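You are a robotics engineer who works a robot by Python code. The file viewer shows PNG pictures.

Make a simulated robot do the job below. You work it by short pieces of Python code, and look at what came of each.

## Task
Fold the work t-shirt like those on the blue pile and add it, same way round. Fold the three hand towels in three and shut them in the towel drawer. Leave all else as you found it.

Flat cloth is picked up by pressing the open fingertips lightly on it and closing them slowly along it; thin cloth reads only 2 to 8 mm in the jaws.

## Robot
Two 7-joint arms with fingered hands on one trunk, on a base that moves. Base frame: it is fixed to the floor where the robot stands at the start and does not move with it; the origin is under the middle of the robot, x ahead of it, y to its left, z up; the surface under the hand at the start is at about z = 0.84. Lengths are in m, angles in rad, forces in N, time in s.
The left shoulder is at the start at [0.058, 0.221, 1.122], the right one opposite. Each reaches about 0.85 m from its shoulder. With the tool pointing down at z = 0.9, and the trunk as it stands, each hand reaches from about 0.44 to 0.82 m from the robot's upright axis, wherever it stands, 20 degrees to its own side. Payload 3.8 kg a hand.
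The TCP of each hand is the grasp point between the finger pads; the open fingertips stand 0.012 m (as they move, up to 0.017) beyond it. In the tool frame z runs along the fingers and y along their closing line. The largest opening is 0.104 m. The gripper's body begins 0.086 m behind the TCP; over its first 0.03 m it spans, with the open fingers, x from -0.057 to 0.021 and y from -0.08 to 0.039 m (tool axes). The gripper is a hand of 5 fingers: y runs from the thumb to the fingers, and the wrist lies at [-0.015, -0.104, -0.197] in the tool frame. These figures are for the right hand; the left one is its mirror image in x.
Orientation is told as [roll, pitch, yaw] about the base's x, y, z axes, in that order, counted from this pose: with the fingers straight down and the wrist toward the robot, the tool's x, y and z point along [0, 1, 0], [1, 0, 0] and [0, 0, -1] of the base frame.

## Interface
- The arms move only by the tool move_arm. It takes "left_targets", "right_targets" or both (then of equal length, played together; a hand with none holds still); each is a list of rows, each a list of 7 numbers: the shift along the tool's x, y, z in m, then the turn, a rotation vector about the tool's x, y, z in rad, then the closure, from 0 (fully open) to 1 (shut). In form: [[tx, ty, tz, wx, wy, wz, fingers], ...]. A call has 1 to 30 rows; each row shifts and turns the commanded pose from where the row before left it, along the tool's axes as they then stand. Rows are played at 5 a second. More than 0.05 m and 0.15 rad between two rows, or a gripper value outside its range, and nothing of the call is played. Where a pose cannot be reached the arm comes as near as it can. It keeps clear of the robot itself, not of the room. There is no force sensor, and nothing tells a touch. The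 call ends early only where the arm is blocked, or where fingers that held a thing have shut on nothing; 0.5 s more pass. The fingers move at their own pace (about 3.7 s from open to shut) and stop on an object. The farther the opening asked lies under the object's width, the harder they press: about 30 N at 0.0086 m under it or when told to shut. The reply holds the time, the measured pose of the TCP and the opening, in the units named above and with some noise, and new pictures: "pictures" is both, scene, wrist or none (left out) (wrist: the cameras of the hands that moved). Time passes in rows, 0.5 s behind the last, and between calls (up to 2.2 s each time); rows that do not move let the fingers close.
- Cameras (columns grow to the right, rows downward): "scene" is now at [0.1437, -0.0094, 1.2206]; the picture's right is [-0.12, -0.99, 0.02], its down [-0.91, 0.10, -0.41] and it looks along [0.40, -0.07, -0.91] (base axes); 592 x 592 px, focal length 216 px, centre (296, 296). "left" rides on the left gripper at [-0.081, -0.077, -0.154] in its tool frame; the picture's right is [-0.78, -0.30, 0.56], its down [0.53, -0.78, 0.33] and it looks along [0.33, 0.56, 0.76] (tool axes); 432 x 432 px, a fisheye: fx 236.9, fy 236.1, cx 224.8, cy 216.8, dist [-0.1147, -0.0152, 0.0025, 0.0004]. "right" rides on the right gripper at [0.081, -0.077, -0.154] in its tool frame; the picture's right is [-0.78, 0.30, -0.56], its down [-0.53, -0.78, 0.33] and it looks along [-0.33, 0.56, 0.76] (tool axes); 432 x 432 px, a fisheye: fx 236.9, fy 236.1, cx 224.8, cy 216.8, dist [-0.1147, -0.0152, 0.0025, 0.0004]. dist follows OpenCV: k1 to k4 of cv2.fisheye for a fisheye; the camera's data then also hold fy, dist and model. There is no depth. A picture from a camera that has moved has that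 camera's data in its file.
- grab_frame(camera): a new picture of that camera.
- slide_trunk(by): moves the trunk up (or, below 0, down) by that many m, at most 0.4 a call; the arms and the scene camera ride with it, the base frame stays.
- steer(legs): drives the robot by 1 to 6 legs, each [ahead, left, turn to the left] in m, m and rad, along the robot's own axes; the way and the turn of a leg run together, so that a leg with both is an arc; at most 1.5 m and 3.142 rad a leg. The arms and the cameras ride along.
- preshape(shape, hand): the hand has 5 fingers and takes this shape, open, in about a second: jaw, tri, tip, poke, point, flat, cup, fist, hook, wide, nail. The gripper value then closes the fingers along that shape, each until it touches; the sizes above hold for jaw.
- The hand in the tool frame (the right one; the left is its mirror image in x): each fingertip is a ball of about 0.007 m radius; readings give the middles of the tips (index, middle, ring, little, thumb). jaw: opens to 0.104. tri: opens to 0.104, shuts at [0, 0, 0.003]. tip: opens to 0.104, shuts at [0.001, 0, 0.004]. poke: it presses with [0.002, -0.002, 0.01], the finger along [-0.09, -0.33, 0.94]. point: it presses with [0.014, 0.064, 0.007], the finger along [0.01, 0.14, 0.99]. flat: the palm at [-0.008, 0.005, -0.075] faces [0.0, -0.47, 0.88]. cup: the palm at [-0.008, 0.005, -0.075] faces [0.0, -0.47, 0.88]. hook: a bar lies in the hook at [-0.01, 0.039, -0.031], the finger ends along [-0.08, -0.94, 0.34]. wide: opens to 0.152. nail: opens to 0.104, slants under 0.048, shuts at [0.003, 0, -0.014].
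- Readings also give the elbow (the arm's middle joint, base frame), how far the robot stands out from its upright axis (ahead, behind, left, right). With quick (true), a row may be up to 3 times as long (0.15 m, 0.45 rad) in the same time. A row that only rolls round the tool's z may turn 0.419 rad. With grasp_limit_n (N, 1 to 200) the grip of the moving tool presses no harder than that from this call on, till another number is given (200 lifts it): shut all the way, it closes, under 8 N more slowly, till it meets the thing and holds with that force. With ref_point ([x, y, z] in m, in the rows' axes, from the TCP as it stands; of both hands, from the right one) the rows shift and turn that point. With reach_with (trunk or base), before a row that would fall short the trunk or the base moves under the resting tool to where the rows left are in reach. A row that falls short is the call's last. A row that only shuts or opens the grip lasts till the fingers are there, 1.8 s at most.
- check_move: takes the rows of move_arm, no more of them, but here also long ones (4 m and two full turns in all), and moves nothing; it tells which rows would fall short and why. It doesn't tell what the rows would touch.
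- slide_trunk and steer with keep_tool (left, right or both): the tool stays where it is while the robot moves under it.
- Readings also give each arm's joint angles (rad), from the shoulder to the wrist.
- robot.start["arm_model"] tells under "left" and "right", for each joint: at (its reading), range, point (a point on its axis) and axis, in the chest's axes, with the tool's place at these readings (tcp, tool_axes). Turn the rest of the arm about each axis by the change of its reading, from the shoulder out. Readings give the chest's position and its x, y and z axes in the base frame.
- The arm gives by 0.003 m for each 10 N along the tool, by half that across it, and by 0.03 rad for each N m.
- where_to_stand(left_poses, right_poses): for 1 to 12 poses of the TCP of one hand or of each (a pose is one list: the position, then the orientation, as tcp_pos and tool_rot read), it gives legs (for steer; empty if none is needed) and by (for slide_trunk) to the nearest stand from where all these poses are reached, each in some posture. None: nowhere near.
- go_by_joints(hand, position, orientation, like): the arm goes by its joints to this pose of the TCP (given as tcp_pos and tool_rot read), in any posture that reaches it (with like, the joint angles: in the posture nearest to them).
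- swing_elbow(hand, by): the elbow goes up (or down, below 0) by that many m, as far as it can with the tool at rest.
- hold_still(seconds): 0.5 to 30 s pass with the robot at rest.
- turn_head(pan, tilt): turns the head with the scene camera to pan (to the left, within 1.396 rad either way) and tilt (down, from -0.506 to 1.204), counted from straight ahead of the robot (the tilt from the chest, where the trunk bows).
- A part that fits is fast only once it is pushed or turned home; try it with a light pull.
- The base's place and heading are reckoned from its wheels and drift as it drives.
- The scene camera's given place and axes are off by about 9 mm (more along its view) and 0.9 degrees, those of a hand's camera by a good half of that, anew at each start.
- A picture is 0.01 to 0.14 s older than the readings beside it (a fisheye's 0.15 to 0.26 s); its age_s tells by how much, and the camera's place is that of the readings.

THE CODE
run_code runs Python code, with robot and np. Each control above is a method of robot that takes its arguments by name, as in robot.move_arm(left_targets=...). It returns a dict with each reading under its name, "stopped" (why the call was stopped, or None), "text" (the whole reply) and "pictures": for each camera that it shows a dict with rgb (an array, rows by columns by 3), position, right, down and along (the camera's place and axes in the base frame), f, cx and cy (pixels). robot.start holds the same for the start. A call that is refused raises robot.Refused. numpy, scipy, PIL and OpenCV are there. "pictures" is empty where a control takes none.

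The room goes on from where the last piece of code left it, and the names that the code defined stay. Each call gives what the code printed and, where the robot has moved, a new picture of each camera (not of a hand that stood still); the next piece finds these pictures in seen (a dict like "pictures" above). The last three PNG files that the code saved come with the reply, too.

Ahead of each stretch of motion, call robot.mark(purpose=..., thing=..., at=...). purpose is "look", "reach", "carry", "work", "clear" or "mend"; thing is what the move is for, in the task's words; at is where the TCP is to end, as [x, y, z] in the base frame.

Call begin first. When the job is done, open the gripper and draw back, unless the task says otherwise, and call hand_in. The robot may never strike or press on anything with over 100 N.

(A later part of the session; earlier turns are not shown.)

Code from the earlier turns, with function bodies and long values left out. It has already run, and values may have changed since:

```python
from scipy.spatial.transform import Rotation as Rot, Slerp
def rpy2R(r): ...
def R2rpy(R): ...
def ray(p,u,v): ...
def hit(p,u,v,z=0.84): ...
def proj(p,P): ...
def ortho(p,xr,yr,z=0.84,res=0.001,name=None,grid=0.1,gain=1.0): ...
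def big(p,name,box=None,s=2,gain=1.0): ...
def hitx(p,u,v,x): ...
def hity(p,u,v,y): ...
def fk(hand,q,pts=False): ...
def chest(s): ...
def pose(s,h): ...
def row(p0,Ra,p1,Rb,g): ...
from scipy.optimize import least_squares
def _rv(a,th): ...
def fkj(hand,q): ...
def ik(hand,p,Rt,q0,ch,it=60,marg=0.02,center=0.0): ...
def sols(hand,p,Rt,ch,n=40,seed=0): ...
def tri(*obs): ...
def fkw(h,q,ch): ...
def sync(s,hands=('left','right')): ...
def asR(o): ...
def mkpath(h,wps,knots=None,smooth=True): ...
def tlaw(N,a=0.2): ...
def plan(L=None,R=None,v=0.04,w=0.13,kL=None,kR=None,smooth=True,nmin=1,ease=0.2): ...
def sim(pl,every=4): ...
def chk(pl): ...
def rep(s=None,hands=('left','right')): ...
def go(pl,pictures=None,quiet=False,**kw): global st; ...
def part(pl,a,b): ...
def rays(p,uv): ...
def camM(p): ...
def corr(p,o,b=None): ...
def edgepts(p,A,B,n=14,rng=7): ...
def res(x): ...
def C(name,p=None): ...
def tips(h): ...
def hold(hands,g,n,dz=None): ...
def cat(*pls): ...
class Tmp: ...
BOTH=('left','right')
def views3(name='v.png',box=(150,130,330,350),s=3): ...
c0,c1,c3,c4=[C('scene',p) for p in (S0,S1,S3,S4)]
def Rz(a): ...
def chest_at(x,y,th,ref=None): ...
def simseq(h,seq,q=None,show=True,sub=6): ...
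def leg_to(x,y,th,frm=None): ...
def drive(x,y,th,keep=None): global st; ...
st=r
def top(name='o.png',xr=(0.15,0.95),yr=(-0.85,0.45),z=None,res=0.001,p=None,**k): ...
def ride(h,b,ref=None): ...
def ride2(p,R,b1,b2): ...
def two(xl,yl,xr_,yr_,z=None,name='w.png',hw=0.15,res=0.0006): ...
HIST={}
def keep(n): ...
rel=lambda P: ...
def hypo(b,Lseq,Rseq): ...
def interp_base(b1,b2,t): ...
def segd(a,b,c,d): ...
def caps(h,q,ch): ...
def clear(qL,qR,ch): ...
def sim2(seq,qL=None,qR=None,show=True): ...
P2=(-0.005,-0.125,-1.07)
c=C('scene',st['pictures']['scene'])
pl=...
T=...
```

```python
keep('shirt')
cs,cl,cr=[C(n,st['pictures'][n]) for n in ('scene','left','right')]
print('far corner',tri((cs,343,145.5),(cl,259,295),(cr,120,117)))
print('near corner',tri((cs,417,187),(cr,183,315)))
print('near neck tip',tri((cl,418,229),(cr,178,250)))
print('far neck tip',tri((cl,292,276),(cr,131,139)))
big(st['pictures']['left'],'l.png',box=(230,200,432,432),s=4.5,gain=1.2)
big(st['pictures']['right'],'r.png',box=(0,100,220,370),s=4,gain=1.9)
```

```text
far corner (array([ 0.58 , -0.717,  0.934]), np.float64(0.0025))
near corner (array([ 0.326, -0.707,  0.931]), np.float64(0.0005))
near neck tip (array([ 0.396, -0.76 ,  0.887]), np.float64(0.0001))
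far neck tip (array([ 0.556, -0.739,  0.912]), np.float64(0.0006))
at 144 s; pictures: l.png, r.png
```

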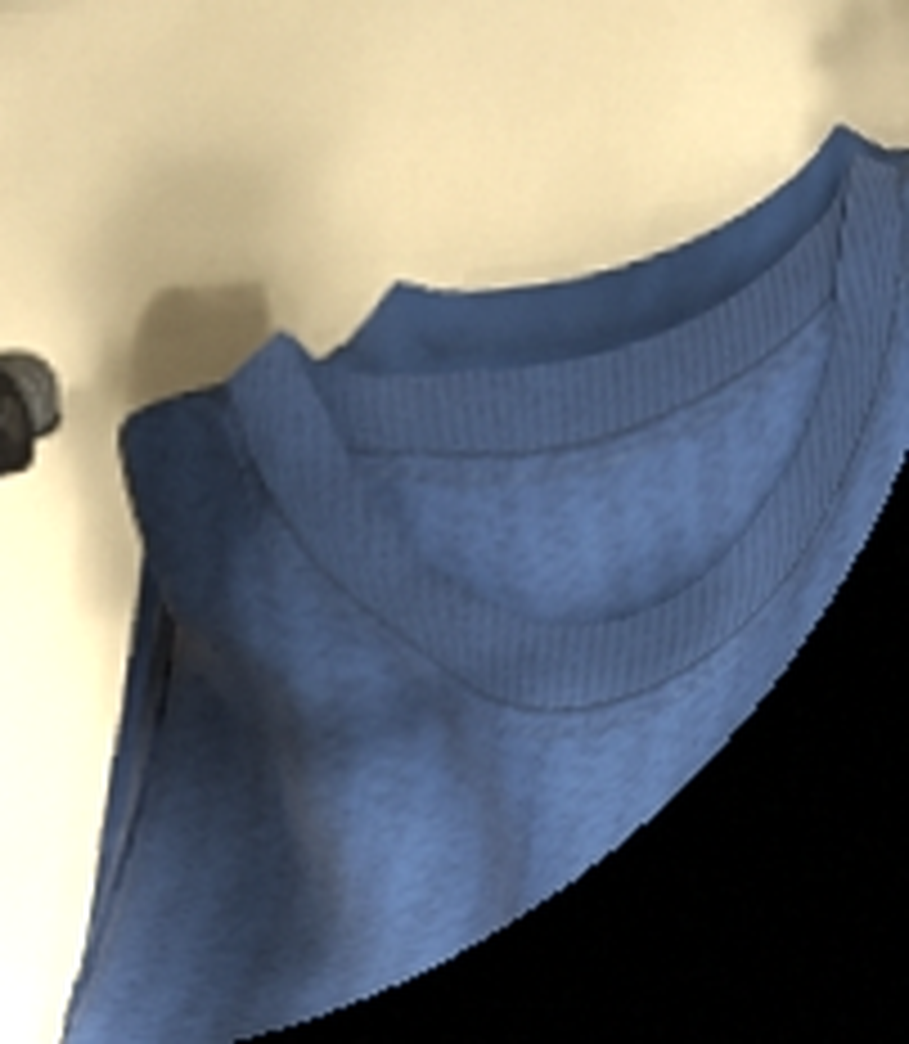

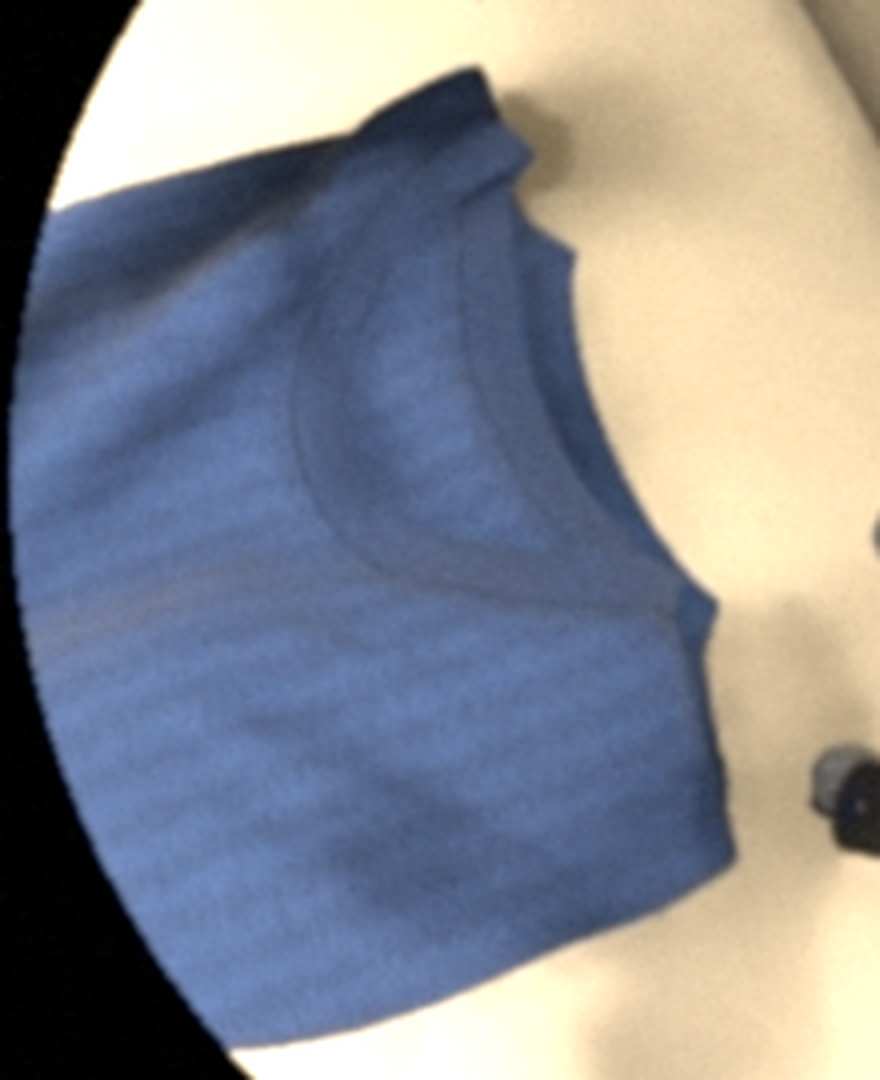

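```python
robot.mark(purpose='work',thing='work t-shirt, pat the shoulders flat',at=[0.352,-0.682,0.904])
oL=[0,-0.05,-1.28]; oR=[0,0,-0.95]
with Tmp() as T:
    T.add(plan(L=[([0.564,-0.69,0.955],oL,0.72),([0.563,-0.688,0.904],oL,0.72)],R=[([0.353,-0.684,0.955],oR,0.72),([0.352,-0.682,0.904],oR,0.72)],kL=[0.5,1],kR=[0.5,1],v=0.016,w=0.08,ease=0.35))
    T.add(hold(BOTH,0.72,2))
if chk(T.pl):
    go(T.pl)
    robot.mark(purpose='clear',thing='work t-shirt on the blue pile',at=[0.37,-0.63,1.02])
    go(plan(L=[([0.563,-0.686,0.95],None,0.7),([0.575,-0.63,1.02],[0,-0.3,-1.15],0.55)],R=[([0.352,-0.68,0.95],None,0.7),([0.34,-0.64,1.02],[0,-0.25,-0.9],0.55)],kL=[0.35,1],kR=[0.35,1],v=0.028),pictures='both')
    big(st['pictures']['scene'],'s.png',box=(220,90,450,300),s=5,gain=1.5); top(xr=(0.25,0.75),yr=(-0.85,-0.3),res=0.0006,z=0.905,grid=0.05)
```

```text
CHECK: every row is in reach
t 147.1 stopped None base [-0.006, -0.126, -1.081] chest [0.0041, -0.1417, 1.1282] out [0.82, 0.37, 0.36, 0.35]
  left [0.5627, -0.6887, 0.907] [0.002, -0.054, -1.276] w 0.029 elb [0.4121, -0.2779, 1.0432] q [1.374, 0.309, -0.572, 0.74, 0.71, -1.114, -0.073] dev [-0.    -0.001  0.003]
  right [0.3504, -0.6828, 0.9047] [-0.002, -0.005, -0.953] w 0.0286 elb [-0.046, -0.5459, 1.1081] q [1.693, 0.15, -1.559, 1.136, 0.998, -1.154, 0.977] dev [-0.002 -0.001  0.001]
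t 149.1 stopped None base [-0.006, -0.126, -1.081] chest [0.005, -0.1428, 1.1276] out [0.77, 0.37, 0.45, 0.35]
  left [0.5749, -0.6303, 1.0195] [0.002, -0.302, -1.15] w 0.0464 elb [0.4622, -0.1979, 1.017] q [1.206, 0.611, -0.504, 1.407, 0.672, -1.216, 0.257] dev [-0.    -0.    -0.001]
  right [0.3392, -0.6414, 1.0194] [0.001, -0.248, -0.9] w 0.0452 elb [-0.0929, -0.5622, 1.157] q [1.862, 0.319, -1.531, 1.569, 0.874, -1.244, 1.189] dev [-0.001 -0.001 -0.001]
at 149 s; pictures: scene, right, left, s.png, o.png
```

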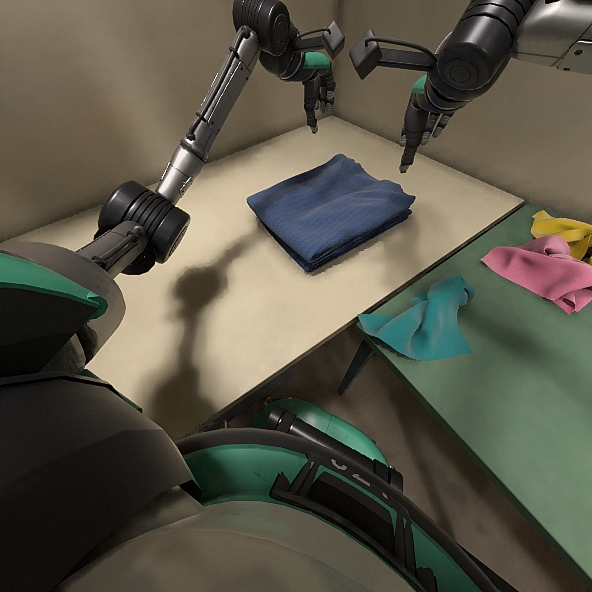

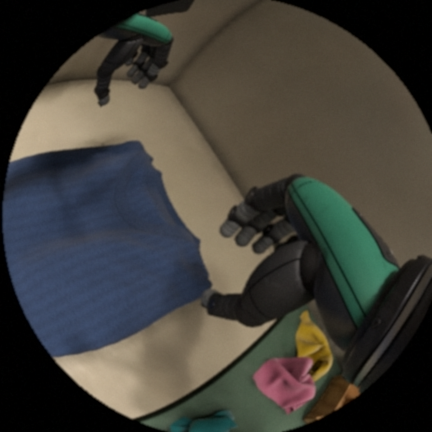

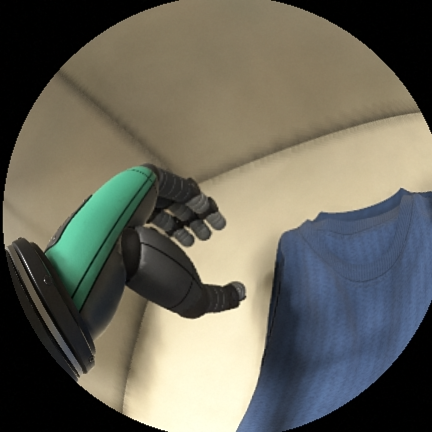

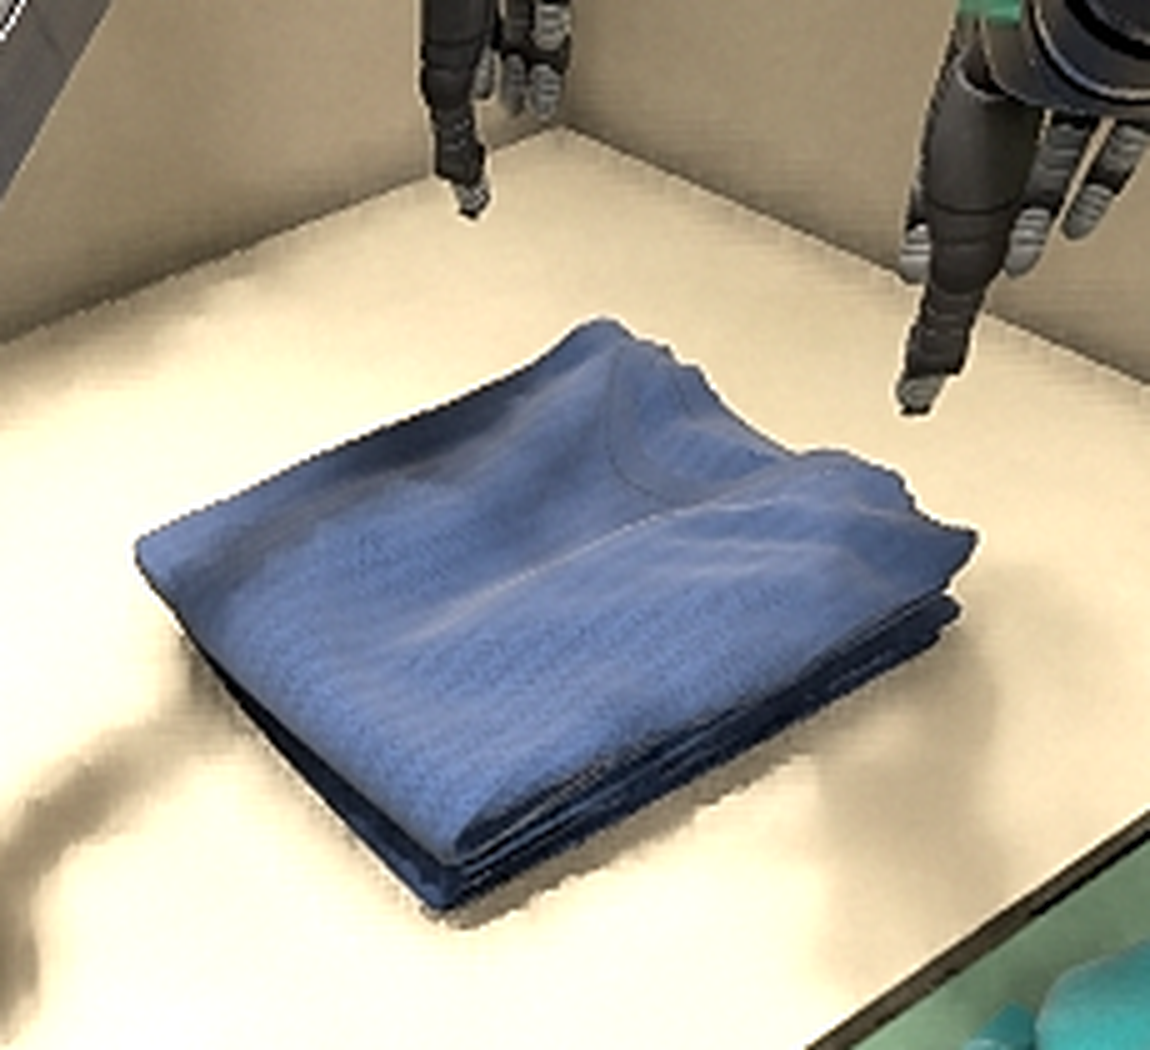

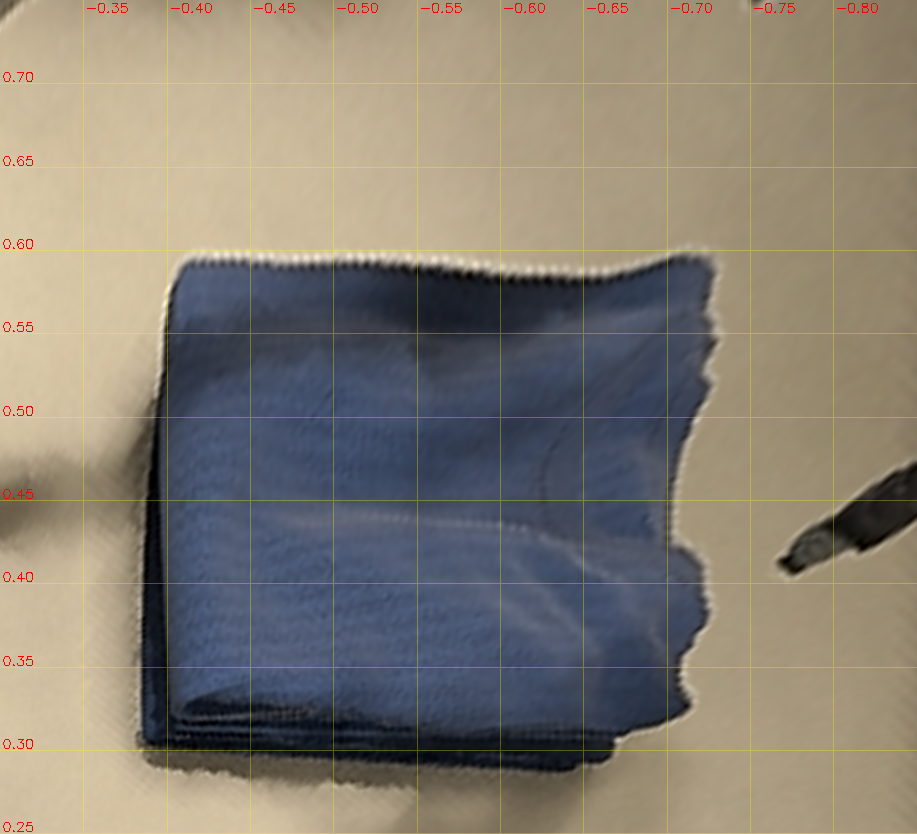

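```python
keep('shirt2')
robot.mark(purpose='look',thing='hand towels on the rail',at=st['right_tcp_pos'])
st=robot.turn_head(pan=0.85,tilt=0.25); S8=st['pictures']['scene']; big(S8,'s.png',box=(0,0,592,330),s=2.2)
```

```text
at 150 s; pictures: scene, s.png
```

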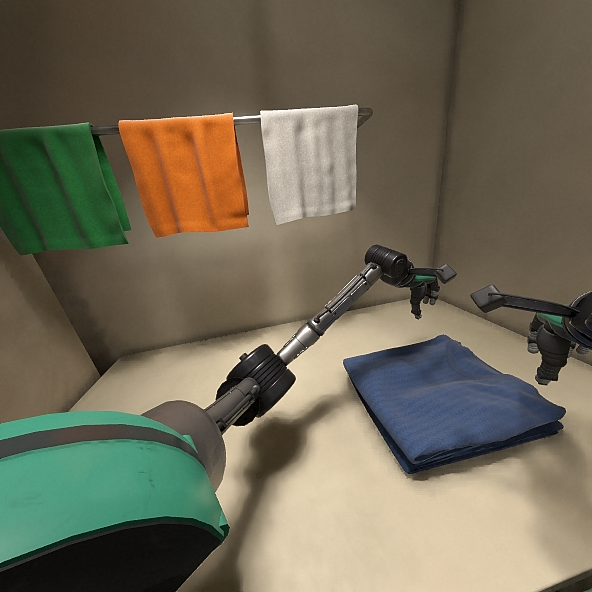

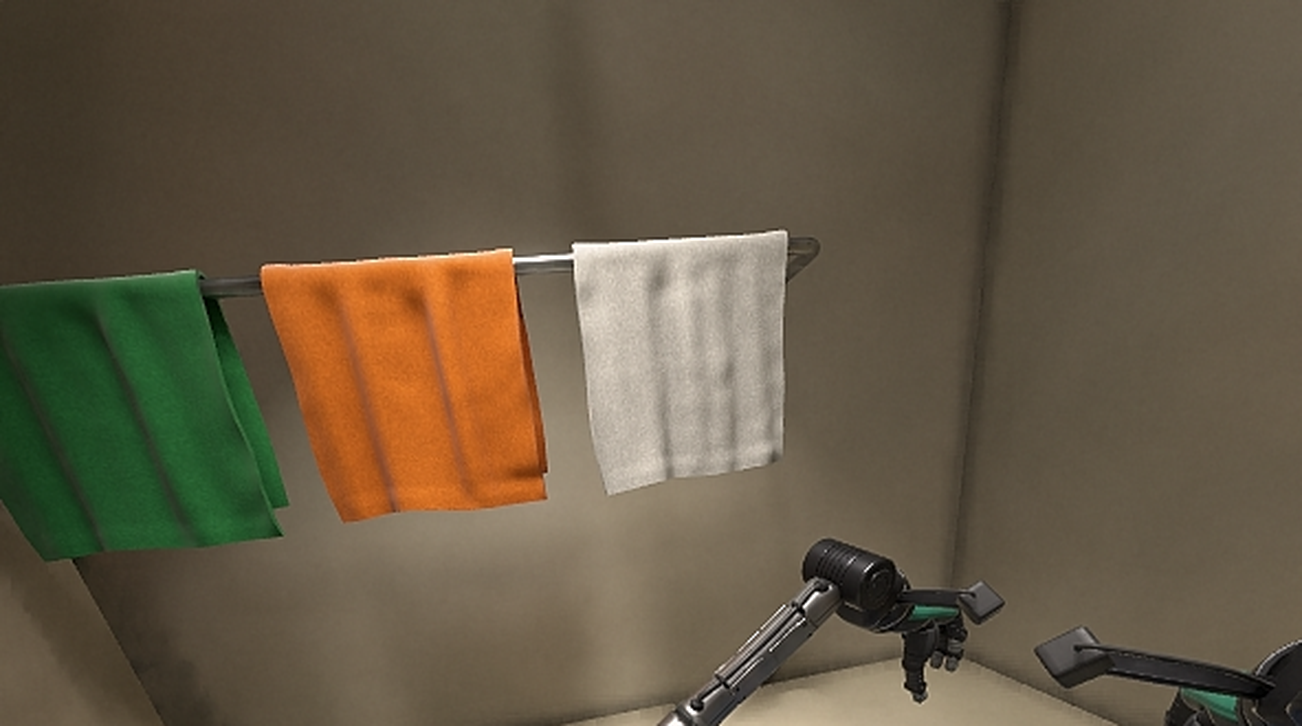

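```python
c8=C('scene',S8)
f3=lambda u,v:((u+.5)/2-.5,(v+.5)/2-.5); f8=lambda u,v:((u+.5)/2.2-.5,(v+.5)/2.2-.5)
pts={'g bl':((243,366),(47,561)),'g br':((458,376),(284,537)),'g back br':((464,346),(288,506)),'g tr':((441,73),(198,270)),
'o bl':((513,373),(343,522)),'o br':((706,381),(546,499)),'o tl':((504,79),(262,266)),'o tr':((754,97),(512,249)),
'w bl':((767,386),(609,495)),'w br':((939,380),(779,462)),'w tl':((817,102),(573,243)),'w tr':((1038,120),(786,231))}
for k,(a,b) in pts.items(): print(k,tri((c3,*f3(*a)),(c8,*f8(*b))))
print('table corners',hit(c8,122,356,0.842),hit(c8,432,297,0.842))
```

```text
g bl (array([0.936, 0.432, 1.271]), np.float64(0.0002))
g br (array([0.86 , 0.112, 1.264]), np.float64(0.0013))
g back br (array([0.882, 0.103, 1.301]), np.float64(0.0012))
g tr (array([0.859, 0.095, 1.552]), np.float64(0.003))
o bl (array([0.859, 0.037, 1.271]), np.float64(0.0004))
o br (array([ 0.832, -0.228,  1.267]), np.float64(0.0002))
o tl (array([0.853, 0.028, 1.549]), np.float64(0.0023))
o tr (array([ 0.841, -0.245,  1.547]), np.float64(0.0011))
w bl (array([ 0.825, -0.314,  1.261]), np.float64(0.0009))
w br (array([ 0.832, -0.571,  1.274]), np.float64(0.0007))
w tl (array([ 0.84 , -0.317,  1.548]), np.float64(0.0002))
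w tr (array([ 0.853, -0.6  ,  1.554]), np.float64(0.0006))
table corners [1.005 0.355 0.842] [ 0.933 -1.007  0.842]
at 150 s; pictures: none, as the robot has not moved
```

```python
cS=C('scene',HIST['shirt2']['pics']['scene'])
ref={'fl':hit(c0,133,105,.842),'fr':hit(c0,552,89,.842),'nl':hit(c0,38,374,.842),'nr':hit(c4,555,220.5,.842),'teal':hit(c0,512.5,325.5,.846)}
for k in ref: print(k,ref[k])
print(hit(c4,120,138,.842),hit(c4,40,291,.842),hit(c4,390,242.5,.846))
ob=[(c8,122,356,np.array([0.995,0.39,.842])),(cS,332,117,np.array([0.995,-1.01,.842])),(cS,524,201,np.array([0.205,-1.005,.842])),(cS,358,315,ref['teal'])]
Z6=np.zeros(6)
def rs(b): return np.concatenate([proj(corr(p,Z6,b),X)[0]-[u,v] for p,u,v,X in ob])
s=least_squares(rs,np.zeros(3)); print('drift',s.x,s.fun.round(1))
c8d=corr(c8,Z6,s.x)
for k,(a,b) in pts.items(): print(k,tri((c3,*f3(*a)),(c8d,*f8(*b))))
```

```text
fl [0.991 0.391 0.842]
fr [ 0.989 -0.986  0.842]
nl [0.212 0.39  0.842]
nr [ 0.205 -0.979  0.842]
teal [ 0.21  -0.419  0.846]
[0.98  0.388 0.842] [0.209 0.39  0.842] [ 0.205 -0.415  0.846]
drift [-0.003 -0.003  0.026] [-2.8  0.2  1.7 -4.1  3.7 -3.8 -3.3 -0.3]
g bl (array([0.811, 0.358, 1.273]), np.float64(0.0007))
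g br (array([0.788, 0.098, 1.266]), np.float64(0.0008))
g back br (array([0.807, 0.091, 1.299]), np.float64(0.0005))
g tr (array([0.792, 0.084, 1.527]), np.float64(0.0006))
o bl (array([0.792, 0.032, 1.272]), np.float64(0.0007))
o br (array([ 0.779, -0.211,  1.268]), np.float64(0.0002))
o tl (array([0.79 , 0.024, 1.526]), np.float64(0.0003))
o tr (array([ 0.787, -0.226,  1.526]), np.float64(0.0004))
w bl (array([ 0.773, -0.29 ,  1.263]), np.float64(0.0004))
w br (array([ 0.771, -0.519,  1.275]), np.float64(0.0001))
w tl (array([ 0.786, -0.292,  1.526]), np.float64(0.0004))
w tr (array([ 0.787, -0.542,  1.526]), np.float64(0.0001))
at 150 s; pictures: none, as the robot has not moved
```

```python
def Dgrasp(h,phi,beta,theta=0.0,yaw=0.0):
    s=1 if h=='right' else -1; phi,beta,theta=np.radians([phi,beta,theta])
    d=np.array([0,s*np.sin(phi),np.cos(phi)]); X=np.array([1.,0,0])
    z=np.cos(beta)*d+np.sin(beta)*X; y=np.cos(beta)*X-np.sin(beta)*d
    return Rz(yaw)@Rot.from_euler('y',theta).as_matrix()@np.stack([np.cross(y,z),y,z],1)
def p6(p,R): return [float(v) for v in list(p)+list(R2rpy(R))]
def wts(L=None,R=None):
    kw={}
    if L: kw['left_poses']=[p6(*a) for a in L]
    if R: kw['right_poses']=[p6(*a) for a in R]
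    r=robot.where_to_stand(**kw)
    if r['legs'] is None: return None
    x,y,t=st['robot x, y, heading']
    for l in r['legs']:
        d=Rz(t)[:2,:2]@np.array(l[:2]); x+=d[0]; y+=d[1]; t+=l[2]
    return np.round([x,y,t],3),r['by']
for X in (0.78,0.81,0.84,0.87,0.90,0.93):
    print(X,'orange',wts([([X,0.0,1.285],Dgrasp('left',40,45))],[([X,-0.2,1.285],Dgrasp('right',40,45))]),'white',wts([([X,-0.32,1.285],Dgrasp('left',55,40))],[([X,-0.51,1.285],Dgrasp('right',10,45))]),'green',wts([([X,0.33,1.285],Dgrasp('left',25,45))],[([X,0.125,1.285],Dgrasp('right',50,42))]))
```

```text
0.78 orange (array([ 0.025, -0.025, -0.034]), -0.1) white None green (array([ 0.056,  0.077, -0.034]), -0.1)
0.81 orange (array([ 0.025, -0.025, -0.034]), -0.1) white None green (array([ 0.056,  0.077, -0.034]), -0.1)
0.84 orange (array([ 0.025, -0.025, -0.034]), -0.1) white None green (array([ 0.056,  0.077, -0.034]), -0.1)
0.87 orange (array([ 0.025, -0.025, -0.034]), -0.1) white None green None
0.9 orange None white None green None
0.93 orange None white None green None
at 150 s; pictures: scene
```

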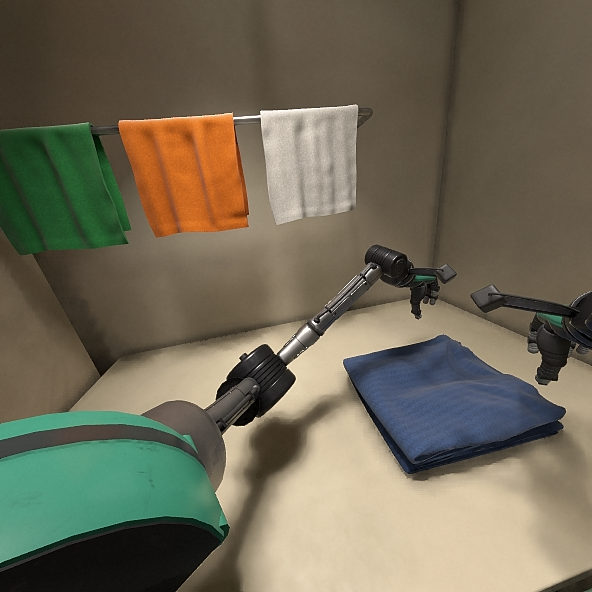

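```python
cS=C('scene',HIST['shirt2']['pics']['scene']); print('leg now',hit(cS,339,393,0),hit(cS,341,397,0))
def DD(yc,hw,x,z,th,phi=35,beta=42): return ([x,yc+hw,z],Dgrasp('left',phi,beta,th)),([x,yc-hw,z],Dgrasp('right',phi,beta,th))
def NN(yc,hw,x,z,pitch,toe=0.25): return ([x,yc+hw,z],rpy2R([0,pitch,-toe])),([x,yc-hw,z],rpy2R([0,pitch,toe]))
A=(0.02,-0.05,-0.08); W=(-0.17,-0.13,-0.05); yc=-0.10; hw=0.105
seq=[(A,ride('left',A),ride('right',A)),
 (A,*DD(yc,hw+0.04,0.70,1.12,45)),(A,*DD(yc,hw+0.03,0.76,1.24,0)),(A,*DD(yc,hw,0.81,1.29,0)),
 (A,*DD(yc,hw,0.68,1.38,15))]
seq+= [(W,*DD(yc,hw,0.49,1.38,15)),(W,*DD(yc,hw,0.5,1.3,35)),(W,*DD(yc,hw,0.36,1.16,60)),(W,*DD(yc,hw,0.26,1.04,85)),(W,*DD(yc,hw,0.35,0.98,110)),(W,*DD(yc,hw,0.41,0.89,125))]
seq+= [(W,*DD(yc,hw+0.03,0.45,0.97,100,phi=70)),(W,*NN(yc,hw+0.01,0.52,0.95,0,0.9)),(W,*NN(yc,hw,0.56,0.856,0)),(W,*NN(yc,hw,0.42,1.0,-0.2)),(W,*NN(yc,hw,0.28,0.89,-0.4))]
q=sim2(seq)
```

```text
leg now [ 0.16  -0.444  0.   ] [ 0.139 -0.439  0.   ]
  l [0.758 0.167 1.02 ] q [ 1.21  0.61 -0.5   1.4   0.67 -1.22  0.25] elb [0.333 0.305 1.017] 
  r [ 0.639 -0.037  1.02 ] q [ 1.86  0.32 -1.53  1.57  0.87 -1.24  1.19] elb [ 0.34  -0.358  1.157] 
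    clear (np.float64(0.066), 'cam', 'cam')
  l [0.7   0.045 1.12 ] q [ 0.99 -0.06 -0.12  1.83 -0.03 -1.7   2.7 ] elb [0.326 0.127 0.943] 
  r [ 0.7   -0.245  1.12 ] q [ 1.17  0.45 -0.48  1.72  0.58 -1.48  2.98] elb [ 0.293 -0.405  0.998] 
    clear (np.float64(0.206), 'hand', 'hand')
  l [0.76  0.035 1.24 ] q [ 0.98 -0.02 -0.17  1.63 -0.17 -0.72  2.74] elb [0.325 0.14  0.94 ] 
  r [ 0.76  -0.235  1.24 ] q [ 1.12  0.3  -0.43  1.52  0.09 -0.61  2.98] elb [ 0.3   -0.365  0.978] 
    clear (np.float64(0.186), 'hand', 'hand')
  l [0.81  0.005 1.29 ] q [ 1.24 -0.09 -0.16  1.3  -0.23 -0.66  2.78] elb [0.361 0.116 1.007] 
  r [ 0.81  -0.205  1.29 ] q [ 1.37  0.15 -0.48  1.18  0.09 -0.55  2.96] elb [ 0.338 -0.326  1.04 ] 
    clear (np.float64(0.126), 'hand', 'hand')
  l [0.68  0.005 1.38 ] q [ 1.4  -0.16 -0.16  1.69 -0.16 -1.47  2.69] elb [0.372 0.095 1.053] 
  r [ 0.68  -0.205  1.38 ] q [ 1.51  0.25 -0.42  1.64  0.35 -1.34  2.93] elb [ 0.34  -0.356  1.082] 
    clear (np.float64(0.126), 'hand', 'hand')
  l [0.49  0.005 1.38 ] q [ 1.39 -0.07 -0.04  1.74 -0.02 -1.49  2.57] elb [0.181 0.053 1.048] 
  r [ 0.49  -0.205  1.38 ] q [ 1.53  0.08 -0.46  1.6   0.17 -1.4   2.98] elb [ 0.168 -0.377  1.085] 
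    clear (np.float64(0.126), 'hand', 'hand')
  l [0.5   0.005 1.3  ] q [ 1.4  -0.09 -0.03  1.67 -0.02 -1.78  2.59] elb [0.181 0.05  1.05 ] 
  r [ 0.5   -0.205  1.3  ] q [ 1.52  0.05 -0.44  1.53  0.28 -1.66  2.98] elb [ 0.169 -0.368  1.084] 
    clear (np.float64(0.126), 'hand', 'hand')
  l [0.36  0.005 1.16 ] q [ 0.85 -0.38 -0.03  2.22 -0.37 -1.99  2.39] elb [ 0.087 -0.029  0.929] ERR 0.080
  r [ 0.36  -0.205  1.16 ] q [ 1.05  0.05 -0.36  2.06  0.3  -1.99  2.98] elb [ 0.12  -0.368  0.956] ERR 0.070
    clear (np.float64(0.124), 'hand', 'hand')
  l [0.26  0.005 1.04 ] q [ 0.23 -0.38 -0.24  2.49 -0.46 -1.99  2.45] elb [-0.061 -0.027  0.855] ERR 0.140
  r [ 0.26  -0.205  1.04 ] q [ 0.45  0.11 -0.35  2.41  0.31 -1.99  2.98] elb [-0.017 -0.379  0.849] ERR 0.139
    clear (np.float64(0.118), 'hand', 'hand')
  l [0.35  0.005 0.98 ] q [ 2.47 -0.38  2.55  1.33 -2.36 -1.59  2.11] elb [ 0.118 -0.014  1.287] ERR 0.069
  r [ 0.35  -0.205  0.98 ] q [ 2.54  0.18 -2.55  1.44  2.8  -1.27  2.98] elb [ 0.096 -0.397  1.313] ERR 0.019
    clear (np.float64(0.176), 'hand', 'hand')
  l [0.41  0.005 0.89 ] q [ 2.13 -0.36  2.54  0.98 -2.38 -1.65  2.35] elb [ 0.162 -0.01   1.205] 
  r [ 0.41  -0.205  0.89 ] q [ 2.01 -0.04 -2.55  0.67  2.81 -1.66  2.9 ] elb [ 0.166 -0.336  1.175] 
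    clear (np.float64(0.126), 'hand', 'hand')
  l [0.45  0.035 0.97 ] q [ 2.36 -0.3   2.55  1.16 -2.32 -1.42  1.55] elb [0.142 0.008 1.265] 
  r [ 0.45  -0.235  0.97 ] q [ 2.25  0.2  -2.46  0.99  2.65 -1.36  2.27] elb [ 0.14  -0.406  1.243] 
    clear (np.float64(0.224), 'hand', 'hand')
  l [0.52  0.015 0.95 ] q [ 2.23 -0.25  2.54  1.03 -1.77 -1.09 -1.51] elb [0.161 0.022 1.235] 
  r [ 0.52  -0.215  0.95 ] q [ 1.93  0.29 -1.9   0.83  2.23 -0.92 -0.58] elb [ 0.159 -0.423  1.165] 
    clear (np.float64(0.161), 'hand', 'hand')
  l [0.56  0.005 0.856] q [ 2.05 -0.38  2.5   1.03 -1.75 -0.6  -0.91] elb [ 0.166 -0.015  1.183] 
  r [ 0.56  -0.205  0.856] q [ 1.9   0.07 -2.3   0.76  2.01 -0.6   0.36] elb [ 0.17  -0.365  1.147] 
    clear (np.float64(0.027), 'cam', 'cam')
  l [0.42  0.005 1.   ] q [ 2.61 -0.38  2.55  1.72 -1.41 -0.94 -1.52] elb [ 0.093 -0.013  1.316] ERR 0.091
  r [ 0.42  -0.205  1.   ] q [ 2.67  0.31 -2.55  1.84  1.37 -0.42  1.38] elb [ 0.063 -0.435  1.333] 
    clear (np.float64(0.142), 'cam', 'cam')
  l [0.28  0.005 0.89 ] q [ 2.44 -0.38  2.55  2.47 -0.73 -1.53 -2.47] elb [ 0.122 -0.014  1.282] ERR 0.108
  r [ 0.28  -0.205  0.89 ] q [ 2.38  0.56 -2.5   2.44  0.24 -1.06  2.18] elb [ 0.092 -0.503  1.255] 
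    clear (np.float64(0.181), 'cam', 'cam')
at 150 s; pictures: none, as the robot has not moved
```

```python
A=(0.02,-0.05,-0.08); W=(-0.20,-0.17,-0.0); yc=-0.10; hw=0.105; yw=-0.15
def DD(yc,hw,x,z,th,phi=40,beta=42): return ([x,yc+hw,z],Dgrasp('left',phi,beta,th)),([x,yc-hw,z],Dgrasp('right',phi,beta,th))
def rd(pair,b1,b2): return tuple(ride2(p,R,b1,b2) for p,R in pair)
pull=DD(yc,hw,0.74,1.40,5)
seq=[(A,ride('left',A),ride('right',A)),
 (A,*DD(yc,hw+0.05,0.70,1.10,35,phi=115)),(A,*DD(yc,hw+0.03,0.76,1.23,0,phi=55)),(A,*DD(yc,hw,0.81,1.29,0)),
 (A,*pull),(W,*rd(pull,A,W)),(W,*DD(yw,hw,0.5,1.30,25)),(W,*DD(yw,hw,0.36,1.16,45)),(W,*DD(yw,hw,0.26,1.04,70)),(W,*DD(yw,hw,0.35,0.98,100)),(W,*DD(yw,hw,0.41,0.89,120)),
 (W,*DD(yw,hw+0.03,0.45,0.96,100,phi=75)),(W,*NN(yw,hw+0.01,0.52,0.94,0,0.9)),(W,*NN(yw,hw,0.56,0.856,0,0.3)),(W,*NN(yw,hw,0.42,1.0,-0.2,0.3)),(W,*NN(yw,hw,0.28,0.89,-0.4,0.3))]
q=sim2(seq)
```

```text
l [0.758 0.167 1.02 ] q [ 1.21  0.61 -0.5   1.4   0.67 -1.22  0.25] elb [0.333 0.305 1.017] 
  r [ 0.639 -0.037  1.02 ] q [ 1.86  0.32 -1.53  1.57  0.87 -1.24  1.19] elb [ 0.34  -0.358  1.157] 
    clear (np.float64(0.066), 'cam', 'cam')
  l [0.7   0.055 1.1  ] q [ 1.15  0.34 -0.29  1.68  0.46 -1.63  1.49] elb [0.348 0.237 0.989] 
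  r [ 0.7   -0.255  1.1  ] q [ 1.7   0.8  -1.19  1.5   1.19 -1.09  1.67] elb [ 0.268 -0.481  1.124] 
    clear (np.float64(0.288), 'hand', 'hand')
  l [0.76  0.035 1.23 ] q [ 0.97 -0.08 -0.06  1.65 -0.02 -0.77  2.17] elb [0.322 0.126 0.939] 
  r [ 0.76  -0.235  1.23 ] q [ 1.31  0.58 -0.78  1.51  0.2  -0.56  2.96] elb [ 0.29  -0.434  1.033] 
    clear (np.float64(0.209), 'hand', 'hand')
  l [0.81  0.005 1.29 ] q [ 1.23 -0.26  0.06  1.3  -0.21 -0.64  2.4 ] elb [0.35  0.074 1.009] 
  r [ 0.81  -0.205  1.29 ] q [ 1.42  0.24 -0.61  1.18  0.15 -0.54  2.98] elb [ 0.337 -0.348  1.054] 
    clear (np.float64(0.132), 'hand', 'hand')
  l [0.74  0.005 1.4  ] q [ 1.43 -0.32  0.06  1.46 -0.26 -1.08  2.4 ] elb [0.362 0.058 1.064] 
  r [ 0.74  -0.205  1.4  ] q [ 1.61  0.31 -0.59  1.37  0.37 -0.95  2.9 ] elb [ 0.339 -0.367  1.109] 
    clear (np.float64(0.132), 'hand', 'hand')
  l [ 0.513 -0.058  1.4  ] q [ 1.43 -0.32  0.06  1.46 -0.26 -1.08  2.4 ] elb [ 0.132 -0.035  1.064] 
  r [ 0.53  -0.267  1.4  ] q [ 1.61  0.31 -0.59  1.37  0.37 -0.95  2.9 ] elb [ 0.144 -0.461  1.109] 
    clear (np.float64(0.132), 'hand', 'hand')
  l [ 0.5   -0.045  1.3  ] q [ 1.33 -0.33  0.11  1.6  -0.18 -1.46  2.32] elb [ 0.125 -0.037  1.038] 
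  r [ 0.5   -0.255  1.3  ] q [ 1.49  0.28 -0.56  1.58  0.36 -1.41  2.98] elb [ 0.142 -0.454  1.075] 
    clear (np.float64(0.132), 'hand', 'hand')
  l [ 0.36  -0.045  1.16 ] q [ 0.93 -0.38 -0.05  2.18 -0.29 -1.99  2.31] elb [ 0.066 -0.056  0.945] ERR 0.005
  r [ 0.36  -0.255  1.16 ] q [ 1.08  0.18 -0.39  2.15  0.29 -1.99  2.98] elb [ 0.104 -0.429  0.964] ERR 0.002
    clear (np.float64(0.132), 'hand', 'hand')
  l [ 0.26  -0.045  1.04 ] q [ 0.34 -0.38 -0.24  2.49 -0.38 -1.99  2.35] elb [-0.068 -0.062  0.861] ERR 0.075
  r [ 0.26  -0.255  1.04 ] q [ 0.57  0.25 -0.31  2.43  0.4  -1.99  2.98] elb [-0.004 -0.454  0.869] ERR 0.076
    clear (np.float64(0.137), 'hand', 'hand')
  l [ 0.35  -0.045  0.98 ] q [ 0.9  -0.38  0.15  1.54 -0.33 -1.99  2.37] elb [ 0.062 -0.051  0.938] ERR 0.131
  r [ 0.35  -0.255  0.98 ] q [ 1.37  0.4  -0.77  1.31  1.2  -1.99  2.98] elb [ 0.125 -0.484  1.041] ERR 0.082
    clear (np.float64(0.158), 'hand', 'hand')
  l [ 0.41  -0.045  0.89 ] q [ 1.67 -0.38  1.42  0.54 -1.36 -1.99  2.33] elb [ 0.14  -0.028  1.106] ERR 0.010
  r [ 0.41  -0.255  0.89 ] q [ 1.53  0.14 -1.03  0.66  1.33 -1.99  2.98] elb [ 0.149 -0.405  1.076] ERR 0.001
    clear (np.float64(0.133), 'hand', 'hand')
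  l [ 0.45  -0.015  0.96 ] q [ 1.65 -0.37  1.11  0.77 -1.05 -1.98  1.55] elb [ 0.14  -0.027  1.108] 
  r [ 0.45  -0.285  0.96 ] q [ 1.61  0.29 -1.    0.77  1.32 -1.87  2.29] elb [ 0.146 -0.45   1.1  ] 
    clear (np.float64(0.229), 'hand', 'hand')
  l [ 0.52  -0.035  0.94 ] q [ 1.57 -0.25  0.89  0.61 -0.36 -1.48 -1.1 ] elb [0.145 0.003 1.089] 
  r [ 0.52  -0.265  0.94 ] q [ 1.6   0.23 -1.03  0.62  1.43 -1.21 -0.63] elb [ 0.149 -0.431  1.095] 
    clear (np.float64(0.161), 'hand', 'hand')
  l [ 0.56  -0.045  0.856] q [ 1.43 -0.31  0.83  0.56 -0.59 -1.04 -0.48] elb [ 0.135 -0.015  1.054] 
  r [ 0.56  -0.255  0.856] q [ 1.53  0.1  -1.2   0.5   1.12 -0.91  0.08] elb [ 0.148 -0.391  1.071] 
    clear (np.float64(0.037), 'cam', 'cam')
  l [ 0.42  -0.045  1.   ] q [ 0.91 -0.38  0.15  1.78 -0.14 -1.68 -0.4 ] elb [ 0.064 -0.051  0.94 ] 
  r [ 0.42  -0.255  1.   ] q [ 1.54  0.72 -1.18  1.77  0.92 -1.2   0.73] elb [ 0.094 -0.561  1.085] 
    clear (np.float64(0.054), 'cam', 'cam')
  l [ 0.28  -0.045  0.89 ] q [ 0.05 -0.38 -0.03  2.41  0.06 -1.33 -0.5 ] elb [-0.144 -0.055  0.848] 
  r [ 0.28  -0.255  0.89 ] q [ 1.15  1.06 -1.31  2.39  0.23 -1.1   1.23] elb [ 0.004 -0.629  1.034] 
    clear (np.float64(0.069), 'cam', 'cam')
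at 150 s; pictures: none, as the robot has not moved
```

```python
A=(0.02,-0.05,-0.08); W=(-0.18,-0.16,-0.0); yc=-0.10; hw=0.105; yw=-0.13
ph=62
pull=DD(yc,hw,0.73,1.42,0,ph)
seq=[(A,ride('left',A),ride('right',A)),
 (A,*DD(yc,hw+0.06,0.71,1.12,25,phi=125)),(A,*DD(yc,hw+0.04,0.765,1.25,0,phi=70)),(A,*DD(yc,hw,0.81,1.29,0,ph)),
 (A,*pull),(W,*rd(pull,A,W)),(W,*DD(yw,hw,0.27,1.36,-5,ph)),(W,*DD(yw,hw,0.43,1.19,20,ph)),(W,*DD(yw,hw,0.58,1.03,45,ph)),(W,*DD(yw,hw,0.50,0.97,60,ph)),(W,*DD(yw,hw,0.43,0.89,70,ph)),
 (W,*DD(yw,hw+0.04,0.39,0.93,70,phi=80)),(W,*NN(yw,hw+0.02,0.31,0.93,0,-0.4)),(W,*NN(yw,hw,0.26,0.856,0,0.2)),(W,*NN(yw,hw,0.40,1.0,0,0.2)),(W,*NN(yw,hw,0.53,0.89,0.15,0.2))]
q=sim2(seq)
```

```text
l [0.758 0.167 1.02 ] q [ 1.21  0.61 -0.5   1.4   0.67 -1.22  0.25] elb [0.333 0.305 1.017] 
  r [ 0.639 -0.037  1.02 ] q [ 1.86  0.32 -1.53  1.57  0.87 -1.24  1.19] elb [ 0.34  -0.358  1.157] 
    clear (np.float64(0.066), 'cam', 'cam')
  l [0.71  0.065 1.12 ] q [ 1.15  0.38 -0.31  1.7   0.43 -1.5   1.32] elb [0.346 0.25  0.991] 
  r [ 0.71  -0.265  1.12 ] q [ 1.73  0.84 -1.22  1.52  1.11 -0.97  1.53] elb [ 0.262 -0.488  1.128] 
    clear (np.float64(0.276), 'cam', 'cam')
  l [0.765 0.045 1.25 ] q [ 1.07  0.03 -0.08  1.62  0.09 -0.87  1.94] elb [0.342 0.154 0.962] 
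  r [ 0.765 -0.245  1.25 ] q [ 1.45  0.64 -0.87  1.45  0.44 -0.55  2.61] elb [ 0.291 -0.448  1.068] 
    clear (np.float64(0.244), 'hand', 'hand')
  l [0.81  0.005 1.29 ] q [ 1.27 -0.11 -0.05  1.31 -0.04 -0.75  2.08] elb [0.364 0.113 1.016] 
  r [ 0.81  -0.205  1.29 ] q [ 1.57  0.39 -0.85  1.16  0.39 -0.53  2.66] elb [ 0.331 -0.385  1.093] 
    clear (np.float64(0.157), 'hand', 'hand')
  l [0.73  0.005 1.42 ] q [ 1.48 -0.14 -0.05  1.45 -0.07 -1.11  2.09] elb [0.378 0.103 1.076] 
  r [ 0.73  -0.205  1.42 ] q [ 1.77  0.47 -0.81  1.34  0.58 -0.83  2.6 ] elb [ 0.322 -0.406  1.149] 
    clear (np.float64(0.157), 'hand', 'hand')
  l [ 0.523 -0.048  1.42 ] q [ 1.48 -0.14 -0.05  1.45 -0.07 -1.11  2.09] elb [0.165 0.021 1.076] 
  r [ 0.54  -0.258  1.42 ] q [ 1.77  0.47 -0.81  1.34  0.58 -0.83  2.6 ] elb [ 0.149 -0.491  1.149] 
    clear (np.float64(0.157), 'hand', 'hand')
  l [ 0.27  -0.025  1.36 ] q [ 1.09 -0.14 -0.09  2.49  0.02 -1.67  2.03] elb [0.126 0.021 0.969] 
  r [ 0.27  -0.235  1.36 ] q [ 1.51  0.69 -0.64  2.45  0.34 -1.56  2.98] elb [ 0.115 -0.551  1.09 ] 
    clear (np.float64(0.157), 'hand', 'hand')
  l [ 0.43  -0.025  1.19 ] q [ 0.85 -0.12 -0.03  2.14  0.05 -1.51  2.02] elb [0.083 0.027 0.914] 
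  r [ 0.43  -0.235  1.19 ] q [ 1.26  0.66 -0.75  2.11  0.4  -1.34  2.94] elb [ 0.105 -0.543  1.029] 
    clear (np.float64(0.157), 'hand', 'hand')
  l [ 0.58  -0.025  1.03 ] q [ 1.06 -0.1   0.03  1.36  0.07 -1.37  2.02] elb [0.122 0.035 0.961] 
  r [ 0.58  -0.235  1.03 ] q [ 1.34  0.4  -0.86  1.33  0.65 -1.17  2.68] elb [ 0.142 -0.471  1.03 ] 
    clear (np.float64(0.157), 'hand', 'hand')
  l [ 0.5   -0.025  0.97 ] q [ 0.9  -0.12  0.02  1.6   0.05 -1.71  2.06] elb [0.093 0.03  0.924] 
  r [ 0.5   -0.235  0.97 ] q [ 1.23  0.49 -0.84  1.57  0.78 -1.42  2.78] elb [ 0.122 -0.498  1.007] 
    clear (np.float64(0.157), 'hand', 'hand')
  l [ 0.43  -0.025  0.89 ] q [ 0.67 -0.13  0.01  1.78  0.05 -1.83  2.07] elb [0.043 0.027 0.881] 
  r [ 0.43  -0.235  0.89 ] q [ 1.06  0.58 -0.86  1.75  0.83 -1.49  2.88] elb [ 0.091 -0.521  0.975] 
    clear (np.float64(0.157), 'hand', 'hand')
  l [0.39  0.015 0.93 ] q [ 0.72  0.23 -0.08  1.88  0.47 -1.98  1.99] elb [0.053 0.128 0.894] 
  r [ 0.39  -0.275  0.93 ] q [ 1.1   0.76 -0.8   1.88  1.04 -1.57  2.55] elb [ 0.073 -0.565  1.002] 
    clear (np.float64(0.253), 'hand', 'hand')
  l [ 0.31  -0.005  0.93 ] q [ 1.01  0.66 -0.78  2.17  0.5  -1.98  1.25] elb [0.072 0.226 0.974] 
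  r [ 0.31  -0.255  0.93 ] q [ 1.45  0.67 -1.26  2.1   0.77 -1.87  1.6 ] elb [ 0.118 -0.538  1.059] 
    clear (np.float64(-0.023), 'cam', 'cam')
  l [ 0.26  -0.025  0.856] q [ 0.75  0.94 -0.79  2.35  0.61 -1.45  0.88] elb [-0.001  0.286  0.974] 
  r [ 0.26  -0.235  0.856] q [ 1.32  0.89 -1.39  2.3   0.67 -1.39  1.22] elb [ 0.07  -0.587  1.041] 
    clear (np.float64(0.018), 'cam', 'cam')
  l [ 0.4   -0.025  1.   ] q [ 1.26  0.61 -0.73  1.8   0.84 -1.63  0.58] elb [0.109 0.215 1.024] 
  r [ 0.4   -0.235  1.   ] q [ 1.62  0.65 -1.2   1.76  1.04 -1.45  0.84] elb [ 0.128 -0.534  1.1  ] 
    clear (np.float64(0.018), 'cam', 'cam')
  l [ 0.53  -0.025  0.89 ] q [ 1.4   0.26 -0.86  0.89  0.8  -1.31  0.23] elb [0.156 0.117 1.044] 
  r [ 0.53  -0.235  0.89 ] q [ 1.58  0.22 -1.27  0.81  1.09 -1.19  0.39] elb [ 0.168 -0.415  1.083] 
    clear (np.float64(0.008), 'cam', 'cam')
at 150 s; pictures: none, as the robot has not moved
```

```python
robot.mark(purpose='reach',thing='orange hand towel',at=[0.76,-0.1,1.25])
st=robot.turn_head(pan=0.0,tilt=0.42)
b0=tuple(st['robot x, y, heading']); A=(0.015,-0.05,-0.09)
for t in np.linspace(0,1,6):
    b=interp_base(b0,A,t); print(np.round(b,3),'leg dist',round(np.hypot(b[0]-0.16,b[1]+0.452),3),'bearing',round(np.degrees(np.arctan2(-0.452-b[1],0.16-b[0])-b[2])))
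drive(*A); keep('A1'); S9=st['pictures']['scene']; big(S9,'s.png',box=(0,0,592,300),s=2.2)
top(xr=(0.1,1.05),yr=(-1.05,0.45),res=0.0013)
```

```text
[-0.006 -0.126 -1.081] leg dist 0.366 bearing -1
[ 0.004 -0.113 -0.883] leg dist 0.373 bearing -15
[ 0.012 -0.098 -0.685] leg dist 0.383 bearing -28
[ 0.016 -0.083 -0.486] leg dist 0.396 bearing -41
[ 0.017 -0.066 -0.288] leg dist 0.411 bearing -53
[ 0.015 -0.05  -0.09 ] leg dist 0.427 bearing -65
t 156.3 stopped stopped in leg 1: the robot was blocked; the commanded pose is now the measured one base [-0.0038, -0.1238, -1.067] chest [0.0033, -0.1403, 1.1276] out [0.77, 0.37, 0.45, 0.35]
  left [0.5818, -0.6188, 1.0219] [0.003, -0.304, -1.136] w 0.0465 elb [0.464, -0.1899, 1.0179] q [1.208, 0.609, -0.504, 1.403, 0.672, -1.218, 0.255] dev [0.007 0.011 0.002]
  right [0.3459, -0.6337, 1.0209] [0.003, -0.253, -0.885] w 0.0452 elb [-0.0849, -0.5621, 1.1571] q [1.862, 0.319, -1.532, 1.571, 0.873, -1.244, 1.19] dev [0.006 0.006 0.001]
at 156 s; pictures: scene, right, left, s.png, o.png
```

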